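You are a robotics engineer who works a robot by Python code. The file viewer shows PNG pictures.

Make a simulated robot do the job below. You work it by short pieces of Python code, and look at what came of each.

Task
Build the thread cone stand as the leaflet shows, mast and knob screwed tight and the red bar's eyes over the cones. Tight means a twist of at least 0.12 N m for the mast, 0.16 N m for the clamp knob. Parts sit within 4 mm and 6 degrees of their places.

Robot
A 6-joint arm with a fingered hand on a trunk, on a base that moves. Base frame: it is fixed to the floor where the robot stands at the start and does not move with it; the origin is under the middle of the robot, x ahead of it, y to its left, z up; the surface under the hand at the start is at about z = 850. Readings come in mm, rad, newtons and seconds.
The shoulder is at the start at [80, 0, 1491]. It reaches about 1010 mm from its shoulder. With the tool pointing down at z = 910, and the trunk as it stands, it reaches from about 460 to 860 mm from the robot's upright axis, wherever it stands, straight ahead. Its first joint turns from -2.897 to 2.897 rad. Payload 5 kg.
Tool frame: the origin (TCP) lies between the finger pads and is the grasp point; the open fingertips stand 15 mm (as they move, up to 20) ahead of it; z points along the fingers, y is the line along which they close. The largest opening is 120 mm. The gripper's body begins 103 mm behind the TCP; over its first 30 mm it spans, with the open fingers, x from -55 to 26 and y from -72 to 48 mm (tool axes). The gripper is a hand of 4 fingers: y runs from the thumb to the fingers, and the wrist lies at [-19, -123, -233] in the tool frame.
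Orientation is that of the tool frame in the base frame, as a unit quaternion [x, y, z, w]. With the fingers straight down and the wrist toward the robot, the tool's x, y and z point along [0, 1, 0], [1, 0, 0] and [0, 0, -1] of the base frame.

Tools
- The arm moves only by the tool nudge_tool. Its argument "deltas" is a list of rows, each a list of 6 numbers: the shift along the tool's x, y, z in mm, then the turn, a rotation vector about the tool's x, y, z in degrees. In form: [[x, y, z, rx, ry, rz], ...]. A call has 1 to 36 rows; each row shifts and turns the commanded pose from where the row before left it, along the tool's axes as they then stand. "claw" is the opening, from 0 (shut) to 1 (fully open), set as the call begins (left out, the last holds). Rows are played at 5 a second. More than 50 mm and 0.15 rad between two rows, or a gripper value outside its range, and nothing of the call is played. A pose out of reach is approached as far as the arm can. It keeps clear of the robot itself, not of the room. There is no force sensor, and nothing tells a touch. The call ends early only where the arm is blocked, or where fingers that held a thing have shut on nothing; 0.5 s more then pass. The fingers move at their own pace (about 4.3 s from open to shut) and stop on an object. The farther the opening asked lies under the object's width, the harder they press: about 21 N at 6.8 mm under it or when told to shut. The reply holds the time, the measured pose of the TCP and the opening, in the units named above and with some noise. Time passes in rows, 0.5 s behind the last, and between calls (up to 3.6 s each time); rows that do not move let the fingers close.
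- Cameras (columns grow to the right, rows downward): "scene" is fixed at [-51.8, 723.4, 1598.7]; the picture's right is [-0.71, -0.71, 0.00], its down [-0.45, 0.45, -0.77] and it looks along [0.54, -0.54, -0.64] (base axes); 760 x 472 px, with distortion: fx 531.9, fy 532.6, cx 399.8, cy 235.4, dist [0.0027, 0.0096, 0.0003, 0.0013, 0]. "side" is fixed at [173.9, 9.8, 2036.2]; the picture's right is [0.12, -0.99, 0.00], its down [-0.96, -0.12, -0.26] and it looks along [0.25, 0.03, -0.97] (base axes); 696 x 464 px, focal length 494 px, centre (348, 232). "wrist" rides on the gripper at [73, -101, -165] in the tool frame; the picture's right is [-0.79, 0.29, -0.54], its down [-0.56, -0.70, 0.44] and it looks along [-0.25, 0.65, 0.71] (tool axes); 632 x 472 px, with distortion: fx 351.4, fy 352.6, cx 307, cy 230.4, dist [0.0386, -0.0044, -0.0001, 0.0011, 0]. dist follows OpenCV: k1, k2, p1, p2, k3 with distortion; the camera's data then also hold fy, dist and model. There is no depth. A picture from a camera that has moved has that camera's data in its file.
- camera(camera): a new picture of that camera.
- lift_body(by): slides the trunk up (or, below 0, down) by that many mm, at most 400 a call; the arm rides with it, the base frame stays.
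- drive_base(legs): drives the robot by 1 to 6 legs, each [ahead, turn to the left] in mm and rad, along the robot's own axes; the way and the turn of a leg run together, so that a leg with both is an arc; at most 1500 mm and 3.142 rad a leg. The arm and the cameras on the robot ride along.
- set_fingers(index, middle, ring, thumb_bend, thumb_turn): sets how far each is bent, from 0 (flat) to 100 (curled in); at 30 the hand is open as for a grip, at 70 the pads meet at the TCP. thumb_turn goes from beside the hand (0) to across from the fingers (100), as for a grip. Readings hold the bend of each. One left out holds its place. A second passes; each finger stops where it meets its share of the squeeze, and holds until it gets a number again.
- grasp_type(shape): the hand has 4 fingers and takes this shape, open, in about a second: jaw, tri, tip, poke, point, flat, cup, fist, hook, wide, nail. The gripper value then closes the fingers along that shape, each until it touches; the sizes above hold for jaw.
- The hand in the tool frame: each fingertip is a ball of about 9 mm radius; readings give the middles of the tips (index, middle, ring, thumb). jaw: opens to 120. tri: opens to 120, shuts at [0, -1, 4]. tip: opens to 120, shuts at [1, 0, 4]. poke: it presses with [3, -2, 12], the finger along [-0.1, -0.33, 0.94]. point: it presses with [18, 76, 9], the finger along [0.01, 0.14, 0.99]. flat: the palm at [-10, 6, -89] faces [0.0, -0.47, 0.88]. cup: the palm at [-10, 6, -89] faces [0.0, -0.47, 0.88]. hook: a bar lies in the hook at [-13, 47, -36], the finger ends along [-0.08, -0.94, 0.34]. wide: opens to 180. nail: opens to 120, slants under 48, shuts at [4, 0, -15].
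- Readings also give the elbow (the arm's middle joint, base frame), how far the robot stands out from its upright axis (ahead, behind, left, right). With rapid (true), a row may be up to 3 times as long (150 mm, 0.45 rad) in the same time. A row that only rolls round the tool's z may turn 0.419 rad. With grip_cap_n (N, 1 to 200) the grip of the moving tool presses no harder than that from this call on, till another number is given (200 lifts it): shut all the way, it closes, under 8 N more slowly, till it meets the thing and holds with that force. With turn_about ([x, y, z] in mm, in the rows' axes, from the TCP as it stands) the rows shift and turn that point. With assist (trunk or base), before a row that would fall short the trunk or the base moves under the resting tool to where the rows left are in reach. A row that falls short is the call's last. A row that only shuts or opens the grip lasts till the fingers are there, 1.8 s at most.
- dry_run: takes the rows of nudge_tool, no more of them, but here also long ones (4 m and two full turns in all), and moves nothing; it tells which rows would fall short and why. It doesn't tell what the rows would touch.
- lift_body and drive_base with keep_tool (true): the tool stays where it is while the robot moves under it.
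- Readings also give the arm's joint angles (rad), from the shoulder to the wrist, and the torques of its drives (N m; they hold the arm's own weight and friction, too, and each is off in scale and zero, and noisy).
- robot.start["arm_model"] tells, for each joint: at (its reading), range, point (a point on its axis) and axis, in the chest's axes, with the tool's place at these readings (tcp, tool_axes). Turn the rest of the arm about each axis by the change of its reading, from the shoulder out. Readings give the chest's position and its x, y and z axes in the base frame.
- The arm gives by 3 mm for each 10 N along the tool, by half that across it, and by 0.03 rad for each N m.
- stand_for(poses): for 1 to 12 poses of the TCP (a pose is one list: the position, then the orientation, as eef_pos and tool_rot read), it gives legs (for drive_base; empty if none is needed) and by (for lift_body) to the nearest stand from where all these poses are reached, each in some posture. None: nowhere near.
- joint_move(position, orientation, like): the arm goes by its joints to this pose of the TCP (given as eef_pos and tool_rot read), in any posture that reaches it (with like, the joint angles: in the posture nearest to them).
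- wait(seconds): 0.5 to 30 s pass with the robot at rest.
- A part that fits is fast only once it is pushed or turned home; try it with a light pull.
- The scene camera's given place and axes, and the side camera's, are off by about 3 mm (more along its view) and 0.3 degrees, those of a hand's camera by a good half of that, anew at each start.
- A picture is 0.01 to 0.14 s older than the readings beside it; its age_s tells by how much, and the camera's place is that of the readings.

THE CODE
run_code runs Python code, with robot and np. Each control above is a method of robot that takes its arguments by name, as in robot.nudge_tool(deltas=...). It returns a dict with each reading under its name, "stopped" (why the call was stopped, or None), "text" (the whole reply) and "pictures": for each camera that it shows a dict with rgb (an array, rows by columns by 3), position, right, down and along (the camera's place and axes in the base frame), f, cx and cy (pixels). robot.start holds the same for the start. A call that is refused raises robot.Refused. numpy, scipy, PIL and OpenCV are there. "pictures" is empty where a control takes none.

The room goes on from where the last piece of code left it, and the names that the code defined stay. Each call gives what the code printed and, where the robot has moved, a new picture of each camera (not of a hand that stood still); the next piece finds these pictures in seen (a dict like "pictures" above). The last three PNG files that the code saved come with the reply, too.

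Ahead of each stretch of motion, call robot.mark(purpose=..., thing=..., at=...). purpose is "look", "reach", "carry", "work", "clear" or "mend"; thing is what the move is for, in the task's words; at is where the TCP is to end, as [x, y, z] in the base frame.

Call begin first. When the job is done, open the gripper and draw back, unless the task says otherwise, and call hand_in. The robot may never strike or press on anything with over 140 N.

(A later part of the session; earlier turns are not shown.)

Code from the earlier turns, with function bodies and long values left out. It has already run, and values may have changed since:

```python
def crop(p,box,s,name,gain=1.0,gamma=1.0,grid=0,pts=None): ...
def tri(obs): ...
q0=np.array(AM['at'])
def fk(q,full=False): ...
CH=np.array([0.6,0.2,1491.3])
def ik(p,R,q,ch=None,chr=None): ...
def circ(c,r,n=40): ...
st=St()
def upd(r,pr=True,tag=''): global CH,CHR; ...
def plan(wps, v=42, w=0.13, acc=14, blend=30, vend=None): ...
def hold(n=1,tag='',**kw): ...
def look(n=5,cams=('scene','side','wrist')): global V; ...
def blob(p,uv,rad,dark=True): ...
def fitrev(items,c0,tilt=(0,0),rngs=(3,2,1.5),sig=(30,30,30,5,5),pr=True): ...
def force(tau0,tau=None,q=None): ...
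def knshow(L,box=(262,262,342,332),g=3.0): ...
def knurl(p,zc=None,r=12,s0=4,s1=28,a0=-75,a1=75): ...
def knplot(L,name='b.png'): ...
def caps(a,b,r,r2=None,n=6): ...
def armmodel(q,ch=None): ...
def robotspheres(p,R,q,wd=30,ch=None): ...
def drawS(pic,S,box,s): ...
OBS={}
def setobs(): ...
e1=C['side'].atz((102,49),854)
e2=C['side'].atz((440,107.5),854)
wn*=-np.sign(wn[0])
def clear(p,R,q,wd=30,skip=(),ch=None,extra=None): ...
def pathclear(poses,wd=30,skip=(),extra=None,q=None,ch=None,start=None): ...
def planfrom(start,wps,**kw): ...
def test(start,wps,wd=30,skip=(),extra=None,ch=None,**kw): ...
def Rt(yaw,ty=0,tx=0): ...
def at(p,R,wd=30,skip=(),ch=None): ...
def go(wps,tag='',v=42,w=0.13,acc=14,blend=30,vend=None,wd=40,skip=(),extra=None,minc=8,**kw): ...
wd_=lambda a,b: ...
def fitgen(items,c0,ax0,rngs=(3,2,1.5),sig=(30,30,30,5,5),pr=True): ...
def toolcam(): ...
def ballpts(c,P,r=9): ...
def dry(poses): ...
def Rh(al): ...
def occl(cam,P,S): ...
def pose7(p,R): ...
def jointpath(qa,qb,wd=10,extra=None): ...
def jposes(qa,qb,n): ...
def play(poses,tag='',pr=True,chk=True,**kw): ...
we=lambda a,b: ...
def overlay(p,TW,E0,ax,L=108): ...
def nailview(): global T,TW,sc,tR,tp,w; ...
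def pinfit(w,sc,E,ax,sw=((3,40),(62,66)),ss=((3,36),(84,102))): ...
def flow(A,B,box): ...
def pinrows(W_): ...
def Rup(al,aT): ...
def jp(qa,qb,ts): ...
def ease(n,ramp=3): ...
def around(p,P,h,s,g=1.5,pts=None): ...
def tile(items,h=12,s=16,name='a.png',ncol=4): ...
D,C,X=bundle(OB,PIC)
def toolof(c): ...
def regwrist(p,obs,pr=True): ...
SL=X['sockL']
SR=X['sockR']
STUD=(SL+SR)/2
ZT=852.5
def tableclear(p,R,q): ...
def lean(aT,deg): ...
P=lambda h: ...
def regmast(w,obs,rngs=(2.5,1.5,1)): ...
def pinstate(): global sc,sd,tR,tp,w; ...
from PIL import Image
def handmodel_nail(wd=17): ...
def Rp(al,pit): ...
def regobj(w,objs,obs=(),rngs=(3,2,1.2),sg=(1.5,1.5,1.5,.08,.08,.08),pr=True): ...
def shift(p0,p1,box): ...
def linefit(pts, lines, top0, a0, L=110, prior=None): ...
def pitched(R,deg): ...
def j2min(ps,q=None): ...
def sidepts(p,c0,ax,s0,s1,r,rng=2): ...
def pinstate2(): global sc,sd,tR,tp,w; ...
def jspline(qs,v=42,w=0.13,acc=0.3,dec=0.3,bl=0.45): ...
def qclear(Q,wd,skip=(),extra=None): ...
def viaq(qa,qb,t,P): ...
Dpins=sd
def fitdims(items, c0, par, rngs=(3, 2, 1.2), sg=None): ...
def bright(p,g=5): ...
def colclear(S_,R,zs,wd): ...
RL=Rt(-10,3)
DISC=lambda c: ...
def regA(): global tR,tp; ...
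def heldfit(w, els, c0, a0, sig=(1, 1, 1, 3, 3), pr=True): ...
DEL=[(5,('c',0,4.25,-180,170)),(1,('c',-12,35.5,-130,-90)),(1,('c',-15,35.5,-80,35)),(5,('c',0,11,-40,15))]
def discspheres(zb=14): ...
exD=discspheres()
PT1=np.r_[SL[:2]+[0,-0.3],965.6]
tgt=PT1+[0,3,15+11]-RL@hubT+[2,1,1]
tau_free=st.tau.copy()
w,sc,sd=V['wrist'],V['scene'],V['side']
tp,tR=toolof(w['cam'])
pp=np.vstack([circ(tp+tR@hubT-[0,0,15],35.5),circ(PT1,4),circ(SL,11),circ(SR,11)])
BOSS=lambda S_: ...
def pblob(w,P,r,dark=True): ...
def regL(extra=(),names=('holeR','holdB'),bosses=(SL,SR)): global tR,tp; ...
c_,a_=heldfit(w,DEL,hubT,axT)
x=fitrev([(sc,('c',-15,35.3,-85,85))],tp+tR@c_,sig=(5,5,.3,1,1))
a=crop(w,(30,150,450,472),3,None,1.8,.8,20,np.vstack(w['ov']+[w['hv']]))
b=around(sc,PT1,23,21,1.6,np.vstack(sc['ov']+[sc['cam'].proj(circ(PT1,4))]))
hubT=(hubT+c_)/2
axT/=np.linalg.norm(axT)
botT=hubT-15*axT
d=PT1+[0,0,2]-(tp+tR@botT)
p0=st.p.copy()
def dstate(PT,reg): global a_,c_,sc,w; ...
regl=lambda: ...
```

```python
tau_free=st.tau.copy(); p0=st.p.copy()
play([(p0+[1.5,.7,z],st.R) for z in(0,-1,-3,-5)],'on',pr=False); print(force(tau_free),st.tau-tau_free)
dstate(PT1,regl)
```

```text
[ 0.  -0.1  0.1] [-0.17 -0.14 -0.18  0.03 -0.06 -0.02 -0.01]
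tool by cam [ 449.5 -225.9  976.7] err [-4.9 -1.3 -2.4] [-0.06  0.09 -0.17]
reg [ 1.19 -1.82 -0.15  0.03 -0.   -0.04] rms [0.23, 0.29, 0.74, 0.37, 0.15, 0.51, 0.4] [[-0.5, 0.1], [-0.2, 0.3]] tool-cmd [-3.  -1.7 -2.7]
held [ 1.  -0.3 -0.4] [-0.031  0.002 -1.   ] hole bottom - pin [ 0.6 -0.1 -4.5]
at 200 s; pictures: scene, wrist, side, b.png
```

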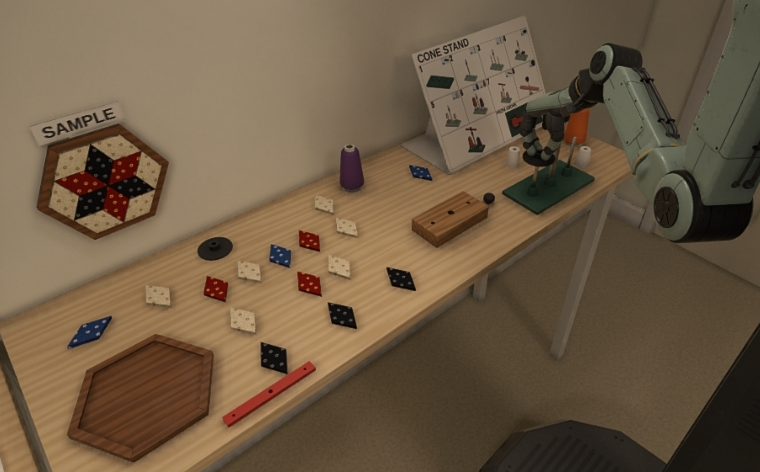

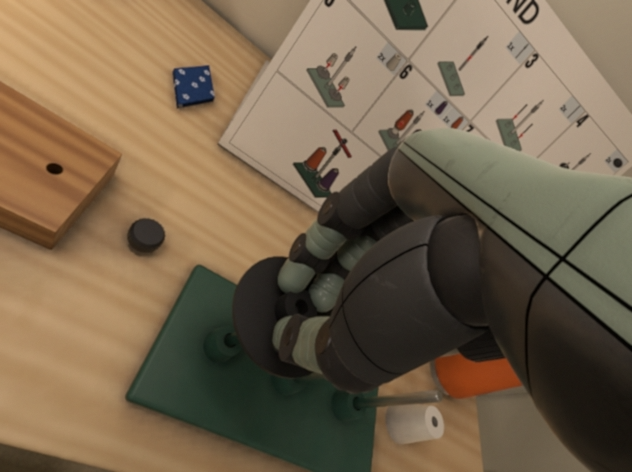

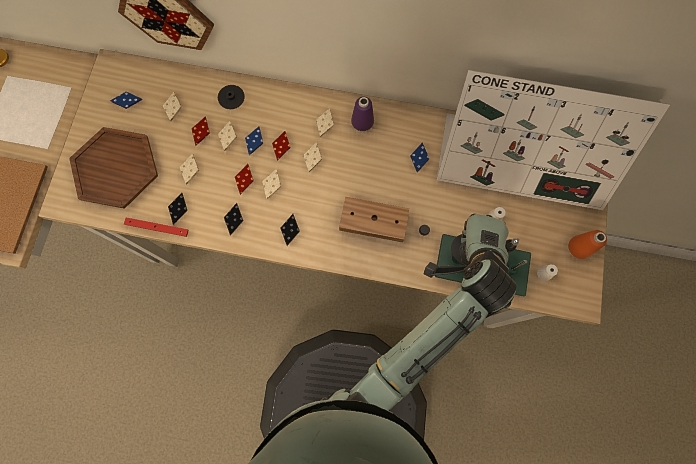

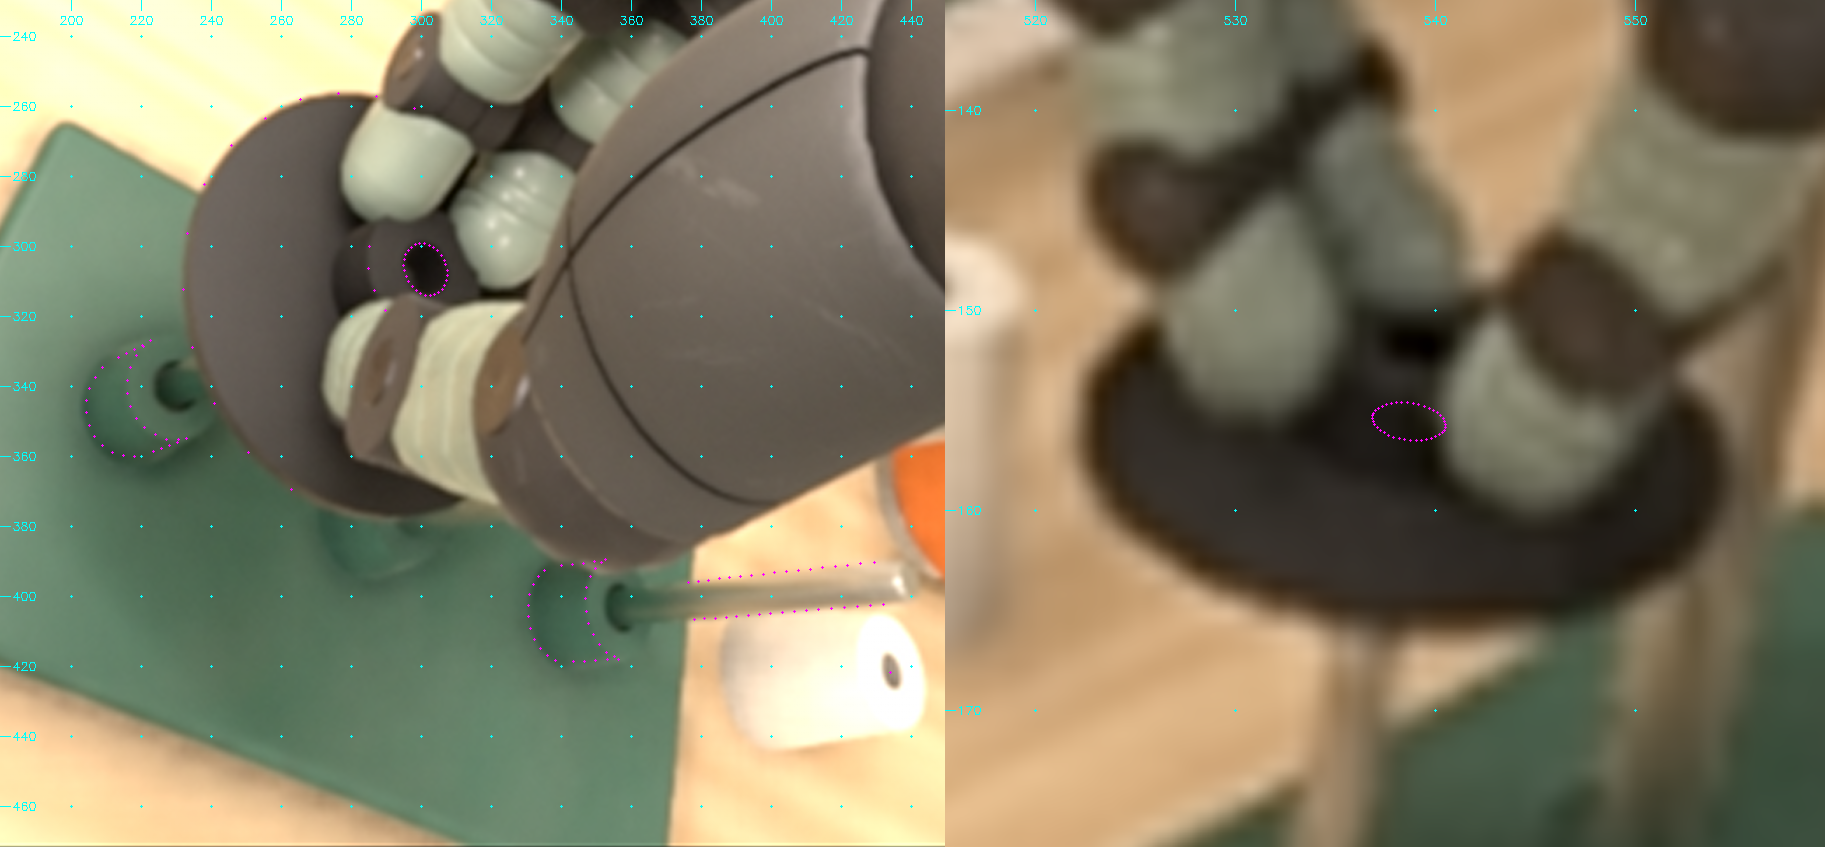

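```python
def slide(d,n,tag='slide',**kw):
    p0=st.p.copy(); return play([(p0+np.array(d,float)*t,st.R) for t in ease(n,2)],tag,pr=False,**kw)
slide([-.3,.2,-22],4); F=force(tau_free); print(F)
assert np.linalg.norm(F)<4
slide([0,.1,-48],6); F=force(tau_free); print(F)
dstate(SL,lambda:regL([(SR,('s',25,60,3.9,3.9,(1,-1)))],names=('holeR',),bosses=(SR,)))
```

```text
[ 0.3 -0.2 -0.3]
[-0.2 -0.3  0.3]
tool by cam [ 451.1 -226.4  908.4] err [-3.  -2.2 -0.7] [-0.06 -0.05 -0.15]
reg [-1.21 -0.65 -1.36  0.   -0.02 -0.05] rms [0.41, 0.11, 0.46, 0.35] [[-0.1, 0.0]] tool-cmd [-3.2 -0.7 -2.1]
held [ 0.9 -0.5 -0.1] [-0.025 -0.027 -0.999] hole bottom - pin [0.2 0.9 8.8]
at 203 s; pictures: scene, wrist, side, b.png
```

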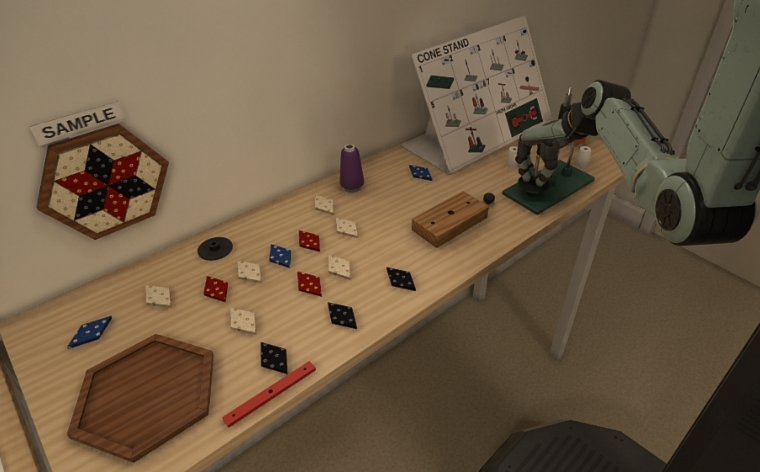

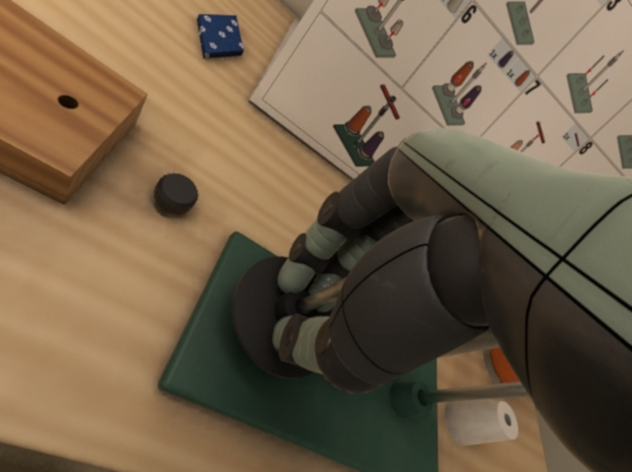

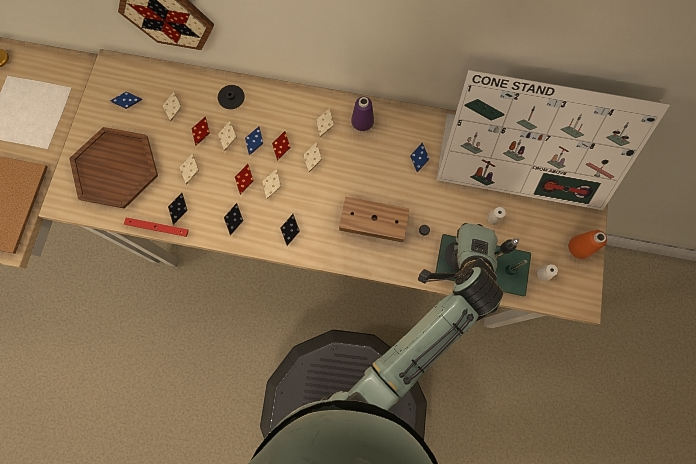

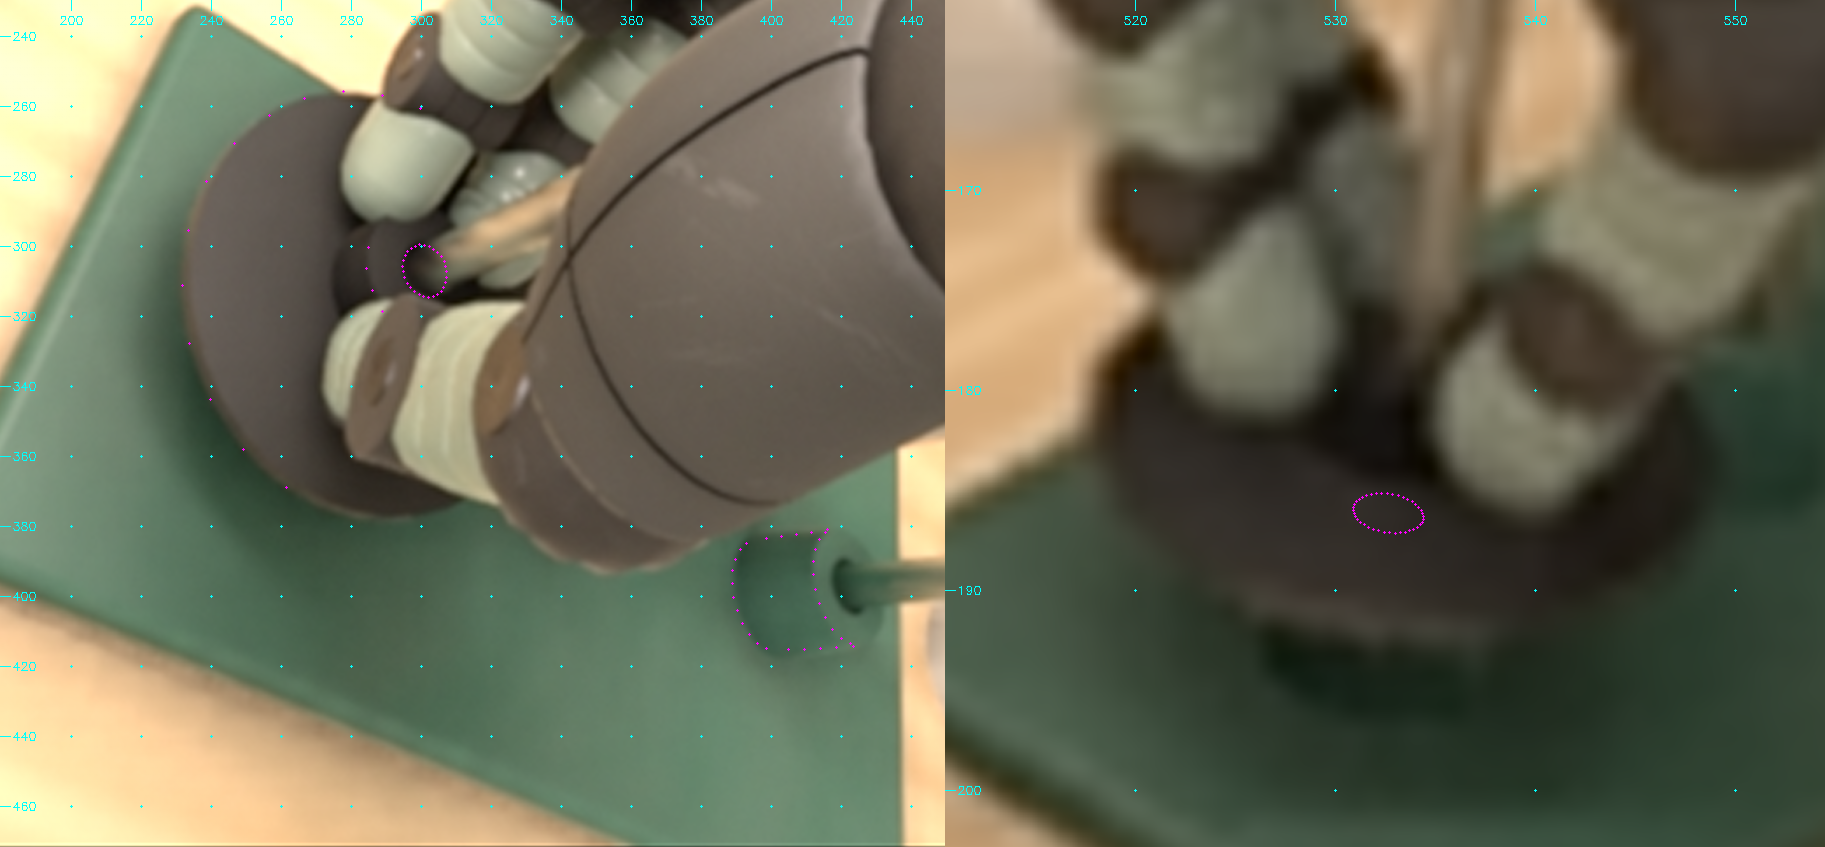

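```python
Wk3=w; tau_free=st.tau.copy()
slide([0,-.5,-9.5],3); print(force(tau_free))
DB=X['discB']
for dzc in(-150,-200,-250,-300,-350):
    ch=CH+[0,0,dzc]; o=[]
    for yw in(0,15,30):
        for tx in(0,):
            R=Rt(yw,0,tx); q,e=ik(DB+[0,0,1],R,q0,ch); o.append('%d: J4 %.2f J6 %.2f e%.0f %s'%(yw,q[3],q[5],e,at(DB+[0,0,1],R,40,ch=ch)))
    print(dzc,o)
for yw in(-30,-20,-10,0,10):
    print(yw,[colclear(SR,Rt(yw,ty),range(895,1100,10),22) for ty in(-3,0,2)])
```

```text
[-1.5  1.8  6.2]
-150 ['0: J4 0.05 J6 -0.68 e40 wall 9 X', '15: J4 0.03 J6 -0.56 e31 wall 9 X', '30: J4 0.03 J6 -0.54 e32 wall 8 X']
-200 ['0: J4 0.11 J6 -0.76 e22 wall 9 X', '15: J4 0.05 J6 -0.63 e12 wall 9 X', '30: J4 0.03 J6 -0.60 e13 wall 8 X']
-250 ['0: J4 0.46 J6 -1.00 e2 wall 9 X', '15: J4 0.45 J6 -0.91 e0 wall 9', '30: J4 0.40 J6 -0.86 e0 wall 8']
-300 ['0: J4 0.54 J6 -1.11 e0 wall 9', '15: J4 0.65 J6 -1.08 e0 wall 9', '30: J4 0.62 J6 -1.05 e0 wall 8']
-350 ['0: J4 0.67 J6 -1.23 e0 wall 9', '15: J4 0.75 J6 -1.20 e0 wall 9', '30: J4 0.73 J6 -1.17 e0 wall 8']
-30 ['  27/0.05', '  21/0.03', '  17/0.03']
-20 ['  31/0.08', '  25/0.07', '  21/0.05']
-10 ['  33/0.13', '  27/0.11', '  23/0.09']
0 ['  32/0.18', '  27/0.15', '  23/0.14']
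10 ['  30/0.24', '  25/0.21', '  21/0.19']
at 204 s; pictures: scene, wrist, side
```

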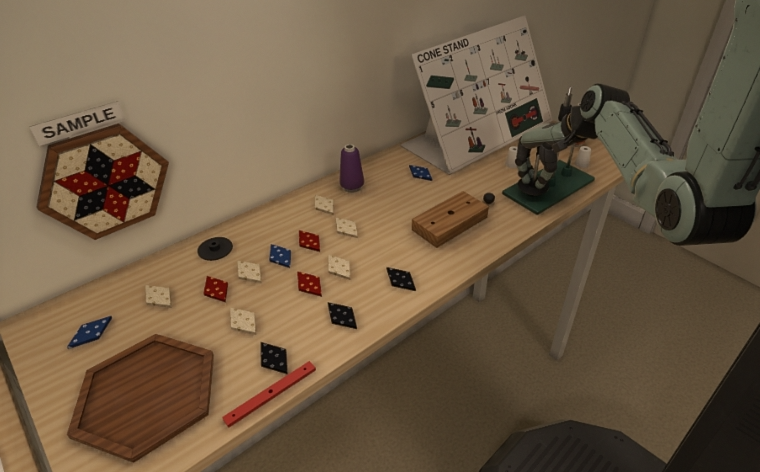

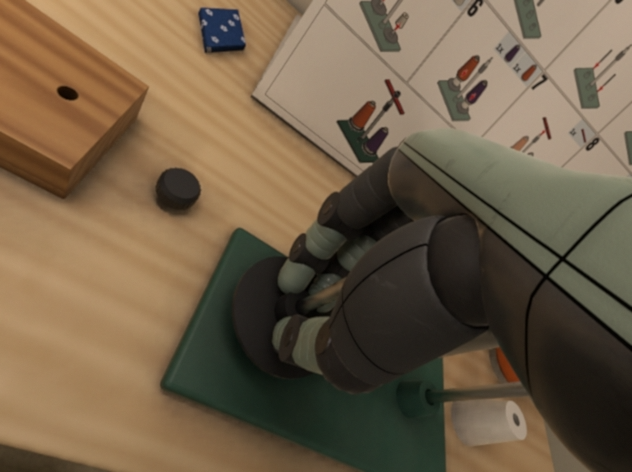

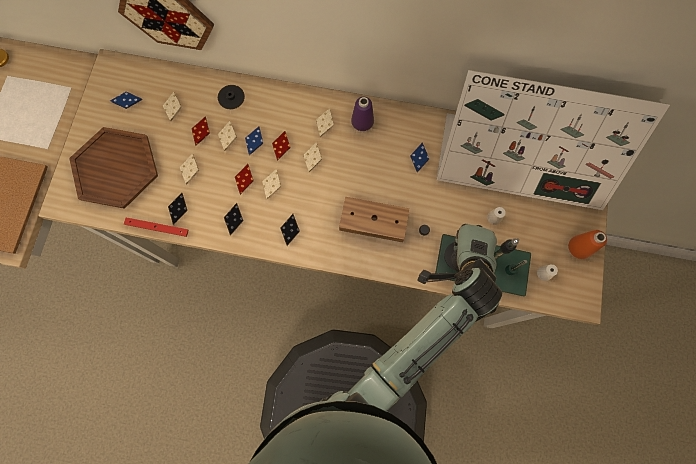

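```python
look(12,('scene','side')); sc,sd=V['scene'],V['side']
print(e1,e2,wn)
wl=np.array([e1+(e2-e1)*t for t in np.linspace(-1,2,150)])
Image.fromarray(np.vstack([crop(sc,(20,90,330,290),5,None,1.3,.9,20,sc['cam'].proj(wl)),crop(sd,(60,0,370,130),5,None,1.2,.9,20,sd['cam'].proj(wl))])).save('a.png')
for a,b in(((168,163),(214,25)),((153,208),(202,49)),((96,239),(153,46))):
    P=tri([(sc['cam'],a),(sd['cam'],b)]); print(P.round(),round((P-e1)@wn))
```

```text
[918.63380219 774.94179183 854.        ] [ 854.68278423 -157.22588481  854.        ] [-0.99765498  0.06844375  0.        ]
[ 899.  411. 1034.] -5
[890. 465. 953.] 7
[879. 585. 954.] 26
at 204 s; pictures: a.png
```

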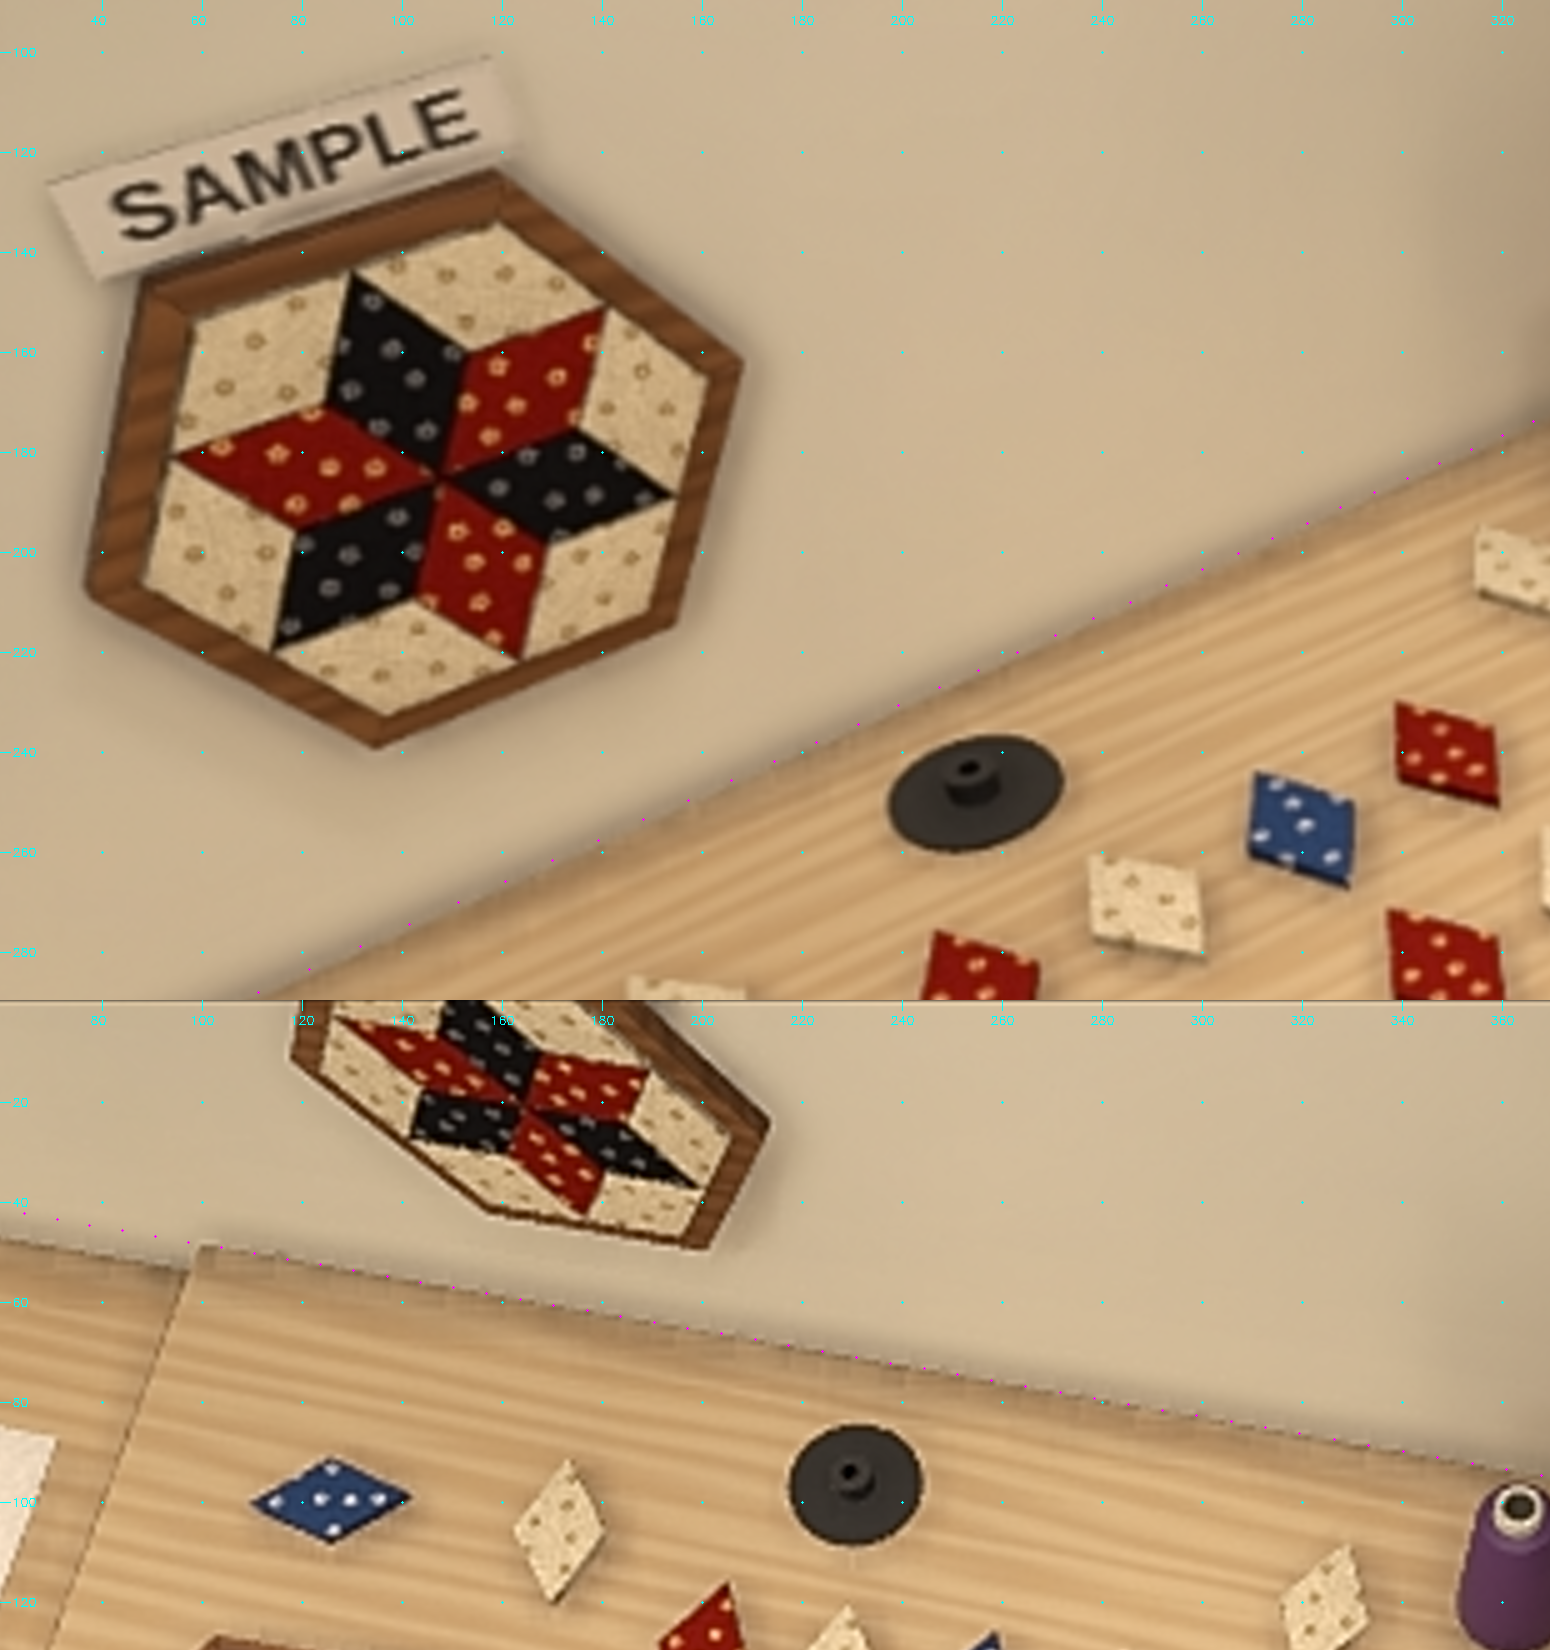

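```python
P=tri([(sc['cam'],(107.8,185.0)),(sd['cam'],(164.3,21.0))]); print(P.round(),round((P-e1)@wn))
RB=Rt(15,0); PM=np.array([742,320,945.]); q,e=ik(PM,RB,st.q); print(q.round(2),e,ik(PM,RB,st.q,CH+[0,0,-280])[0].round(2))
wps=[(st.p+[0,4,55],None,25),(st.p+[15,70,100],None,50),(PM,RB)]
ps=plan(wps,acc=10); c=pathclear(ps[1:],34,start=ps[0]); print(c,dry(ps)[:30]); assert q[3]>0.35 and c['pin1']>=7 and c['mast']>=5
robot.mark(purpose='clear',thing='first disc',at=(st.p+[15,70,100]).round().tolist())
hold(1,'open',claw=0.29); assert st.r['gripper_width']>28
robot.mark(purpose='reach',thing='second disc',at=DB.round().tolist())
play(ps,'to discB')
def lift(by,keep=False):
    c0=CH.copy(); r=robot.lift_body(by=by,keep_tool=keep)
    if not keep: st.p=st.p+[0,0,r['chest position'][2]-c0[2]]
    upd(r,True,'lift_body'); 
    if r['stopped']: print(r['text'])
look(12,('scene','side')); sc,sd=V['scene'],V['side']
Image.fromarray(np.hstack([around(p,STUD+[0,0,40],45,10,pts=p['cam'].proj(np.vstack([circ(SL+[0,0,1.5],35.5),circ(PT1,4)]))) for p in(sc,sd)])).save('a.png')
```

```text
[ 892.  527. 1041.] 10
[-0.45  0.66  0.    0.77 -0.16 -0.8   0.27] 0.0008505527860737973 [-0.45  0.77  0.    1.41 -0.12 -1.54  0.16]
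{'ikerr': 0.0, 'mast': 10.1, 'knob': 69.0, 'pin1': 9.1, 'jm': 0.5} every row is in reach
fingerti
open t 205.9 stop: None | cmd [ 454.1 -224.8  899.6] yaw -10.0 err [-3.9 -0.3  1.3] rot [-0.09  0.06 -0.23] w 38.3 ch 1560.0
    tips [[11.2, 27.1, 3.8], [-12.5, 22.5, 2.0], [-32.4, -7.9, -71.5], [-1.5, -30.2, 2.7]] bend [59.0, 62.0, 98.0, 57.0, 100.0] tau [-0.68, 8.19, -0.06, 10.66, 1.6, 1.25, 0.21]
to discB t 210.4 stop: None | cmd [742. 320. 945.] yaw 15.0 err [-0.8 -0.7  0.7] rot [ 0.02 -0.16 -0.05] w 35.9 ch 1560.5
    tips [[10.4, 26.5, 5.2], [-10.9, 25.3, 3.7], [-33.7, -7.9, -64.6], [0.3, -27.7, 3.1]] bend [58.0, 59.0, 95.0, 58.0, 100.0] tau [0.32, 20.15, -0.03, 10.8, -0.16, 1.02, 0.15]
at 210 s; pictures: scene, wrist, side, a.png
```

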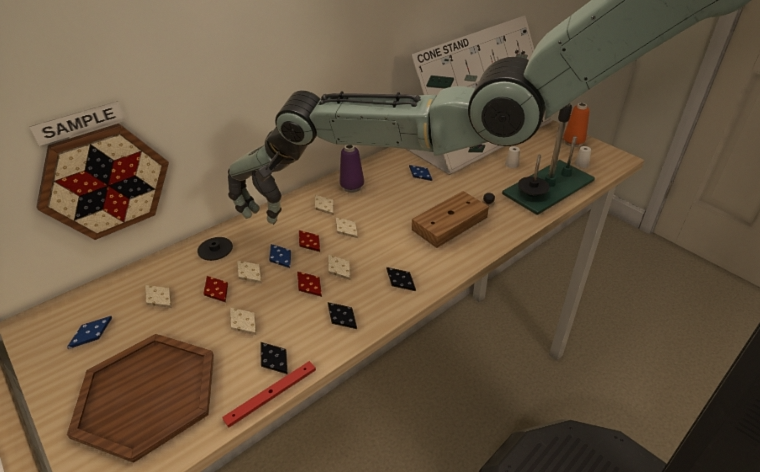

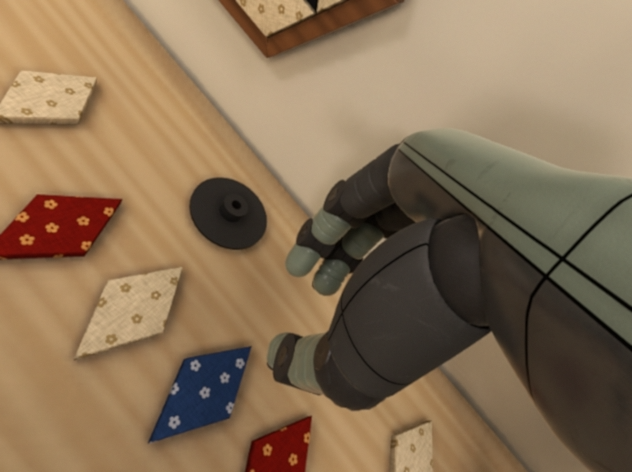

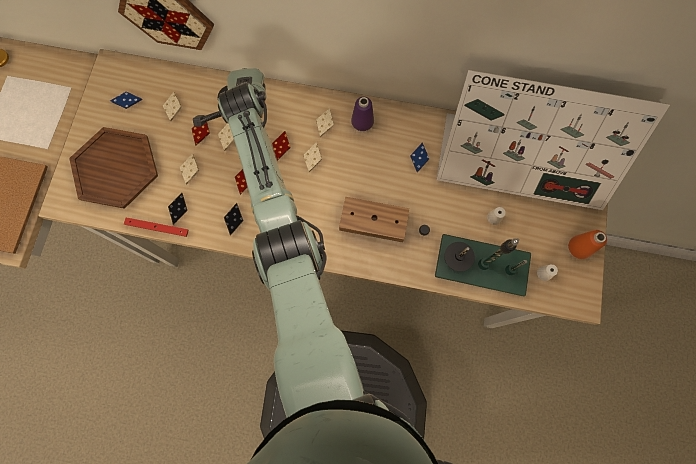

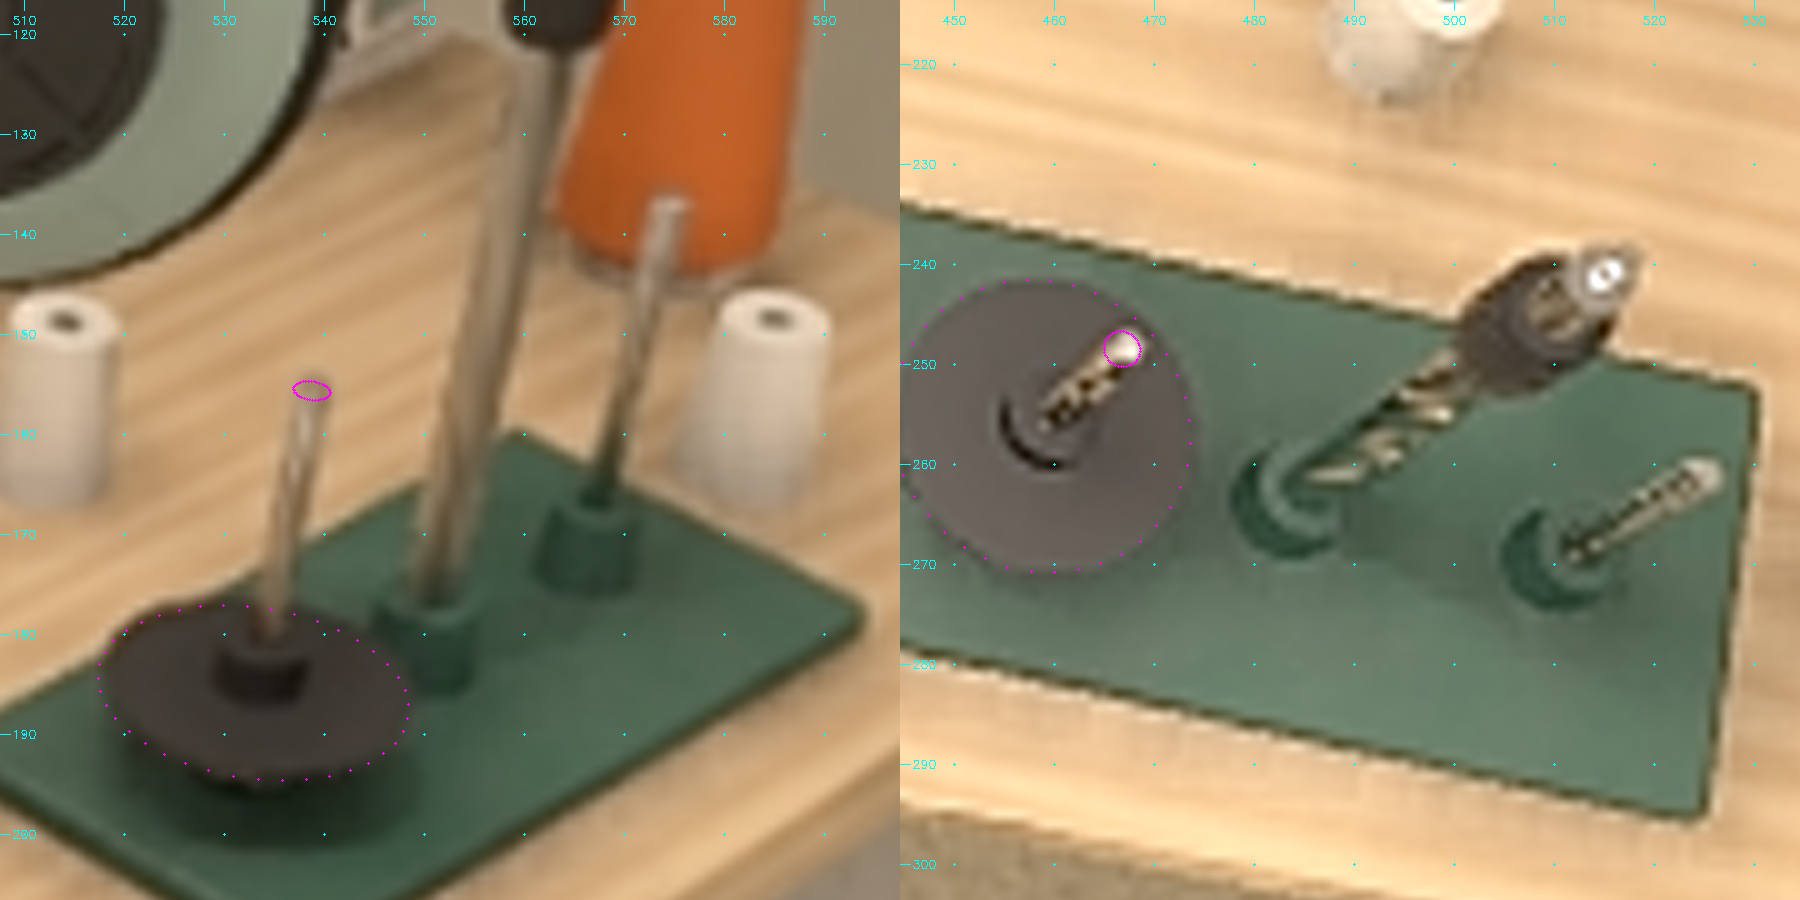

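```python
OBS['disc1']=[(SL[0],SL[1],883,886,36),(SL[0],SL[1],883,898,11)]
OBS['hex']=[(892+(y-527)*0.0686+8,y,1041-min(95,(116-abs(y-527))*1.73),1041+min(95,(116-abs(y-527))*1.73),8) for y in range(413,640,8)]
q,e=ik(PM,RB,st.q,CH+[0,0,-280]); print(fk(q,True)[2][2]+CH+[0,0,-280],{k:round(v) for k,v in clear(PM,RB,q,34,ch=CH+[0,0,-280]).items() if v<120})
look(10,('wrist',)); WB0=V['wrist']
lift(-280,True); print(st.r['text'])
look(12); w,sc,sd=V['wrist'],V['scene'],V['side']; WB1=w
print(tri([(p['cam'],pblob(p,DB,4.3)[1]) for p in(sc,Dpins)]))
def regB():
    global tp,tR
    c=np.r_[DB[:2],ZT]; wb=bright(w,1.5)
    tp,tR=regobj(wb,[(c,('c',3,35.5,-125,-90)),(c,('c',0,35.5,-80,20))],[pblob(w,DB,4.3)],rngs=(6,3,2,1.2)); w['cam']=wb['cam']; w['ov']=wb['ov']; print('hub in tool',(tR.T@(DB-tp)).round(1))
regB()
crop(w,(170,160,300,270),8,'a.png',2.5,.8,10,np.vstack(w['ov']))
```

```text
[ 358.66701833  136.55304806 1014.38502235] {'hex': 110, 'wall': 81}
tool by cam [738.7 319.7 946.4] err [-3.3 -0.3  1.4] [ 0.06  0.02 -0.09]
lift_body t 214.9 stop: None | cmd [742. 320. 945.] yaw 15.0 err [-0.6 -0.3  0.7] rot [ 0.18 -0.14 -0.14] w 35.9 ch 1283.1
    tips [[10.4, 26.5, 5.2], [-10.9, 25.3, 3.7], [-33.7, -7.9, -64.6], [0.3, -27.7, 3.1]] bend [58.0, 59.0, 95.0, 58.0, 100.0] tau [0.41, 21.15, 0.16, 9.77, -0.25, 1.03, 0.13]
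clock: 214.9
eef_pos: [741.4, 319.7, 945.7]
tool_rot: [0.61, 0.793, 0.002, 0.0]
gripper_width: 35.9
shape: tri
bend: [58.0, 59.0, 95.0, 58.0, 100.0]
fingertips: [[10.4, 26.5, 5.2], [-10.9, 25.3, 3.7], [-33.7, -7.9, -64.6], [0.3, -27.7, 3.1]]
joint angles: [-0.457, 0.761, 0.0, 1.424, -0.117, -1.546, 0.162]
joint torques: [0.41, 21.15, 0.16, 9.77, -0.25, 1.03, 0.13]
elbow: [356.8, 136.9, 1016.8]
trunk travel left (down, up): [-560.0, 280.0]
robot x, y, heading: [0.3, -2.8, 0.004]
stands out: [816.0, 296.0, 378.0, 338.0]
chest position: [0.7, 0.9, 1283.1]
chest axes: [[1.0, 0.0, -0.0001], [0.0, 1.0, -0.0001], [0.0001, 0.0001, 1.0]]
tool by cam [738.9 320.1 946.4] err [-3.1  0.1  1.4] [ 0.12 -0.05 -0.12]
[817.88700005 398.79617344 866.9410135 ]
reg [ 0.29  0.67  0.53 -0.01  0.01 -0.  ] rms [0.05, 0.18] [[-0.1, 0.2]] tool-cmd [-2.6 -0.8 -1. ]
hub in tool [56.7 96.3 77. ]
at 215 s; pictures: scene, wrist, side, a.png
```

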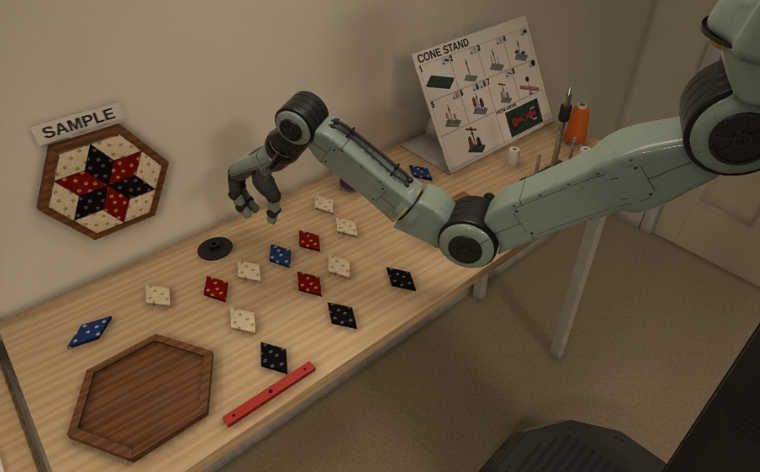

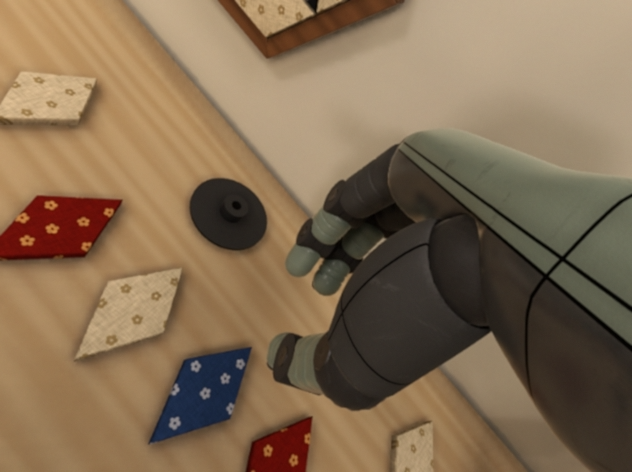

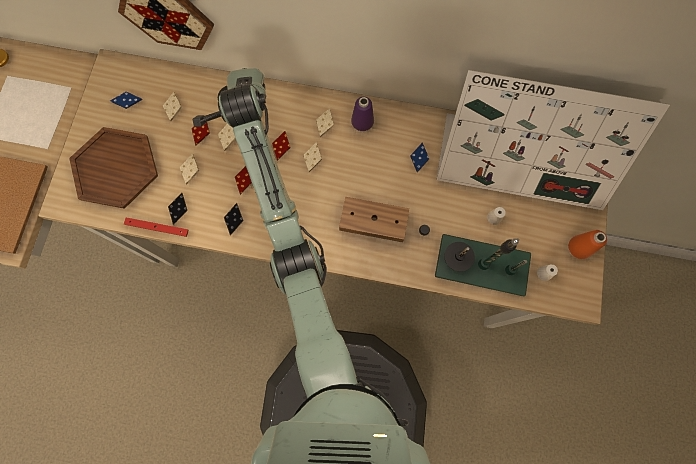

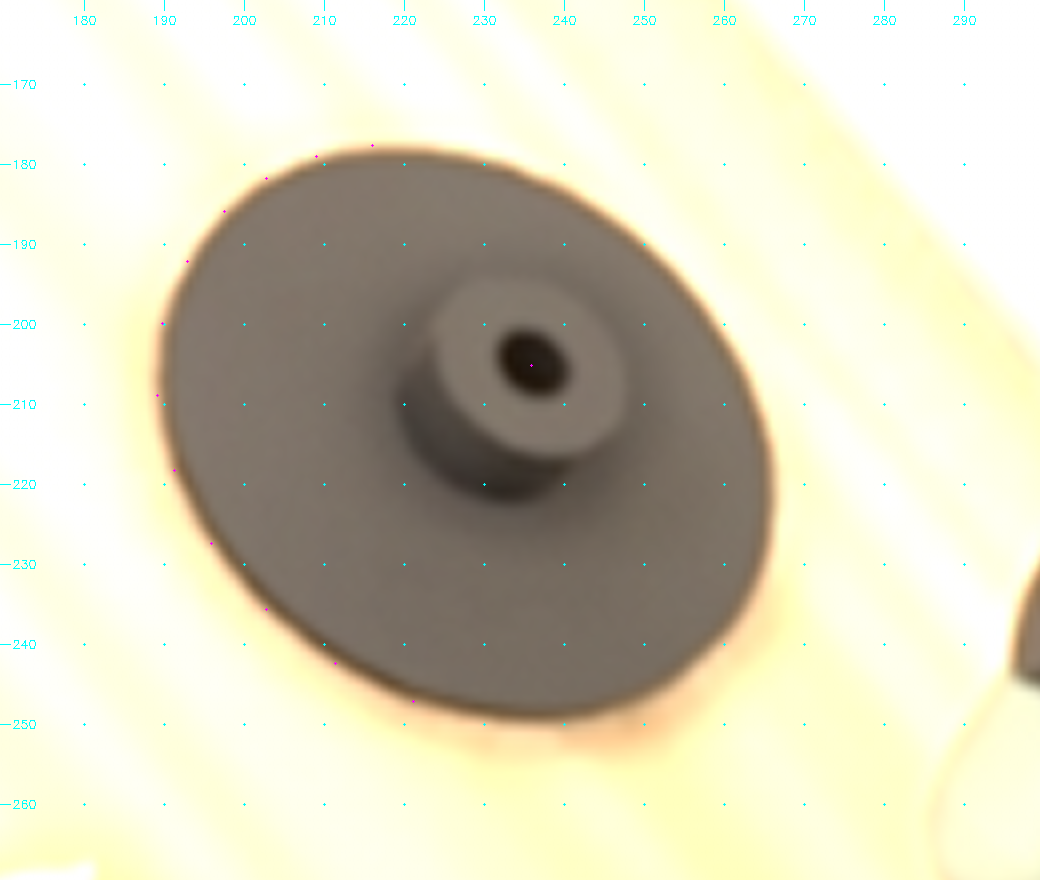

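```python
err=tp-st.p; tgt=DB-RB@np.array([0.5,1,9])-err
go([(tgt+[-3,-3,24],None,14),(tgt,None)],'over hubB',wd=34,acc=10,vend=5,minc=5); tau_free=st.tau.copy()
look(12,('wrist','scene')); w,sc=V['wrist'],V['scene']; regB()
TW=np.array(st.r['fingertips'])@tR.T+tp
Image.fromarray(np.hstack([crop(w,(215,215,365,375),6,None,2.2,.8,10,np.vstack(w['ov'])),around(sc,DB+[20,0,30],48,10,1.4,np.vstack([ballpts(sc['cam'],TW[i],9) for i in(0,1,3)]))])).save('a.png')
```

```text
clearance {'ikerr': 0.0, 'hex': 24.5, 'wall': 8.6, 'jm': 0.47} 9 rows
over hubB t 217.1 stop: None | cmd [819.7 398.9 877.2] yaw 15.0 err [-1.3  0.3  0.9] rot [ 0.18 -0.14 -0.14] w 35.9 ch 1283.4
    tips [[10.4, 26.5, 5.2], [-10.9, 25.3, 3.7], [-33.7, -7.9, -64.6], [0.3, -27.7, 3.1]] bend [58.0, 59.0, 95.0, 58.0, 100.0] tau [0.46, 24.61, -0.17, 11.25, -0.25, 0.88, 0.05]
tool by cam [816.6 397.9 879. ] err [-3.1 -1.1  1.8] [ 0.14 -0.05 -0.12]
reg [-4.69  7.75 -0.31 -0.02 -0.02  0.  ] rms [0.04, 0.0] [[-0.1, 0.1]] tool-cmd [-9.4 -3.5 -5.9]
hub in tool [1.4 8.3 4.1]
at 217 s; pictures: scene, wrist, side, a.png
```

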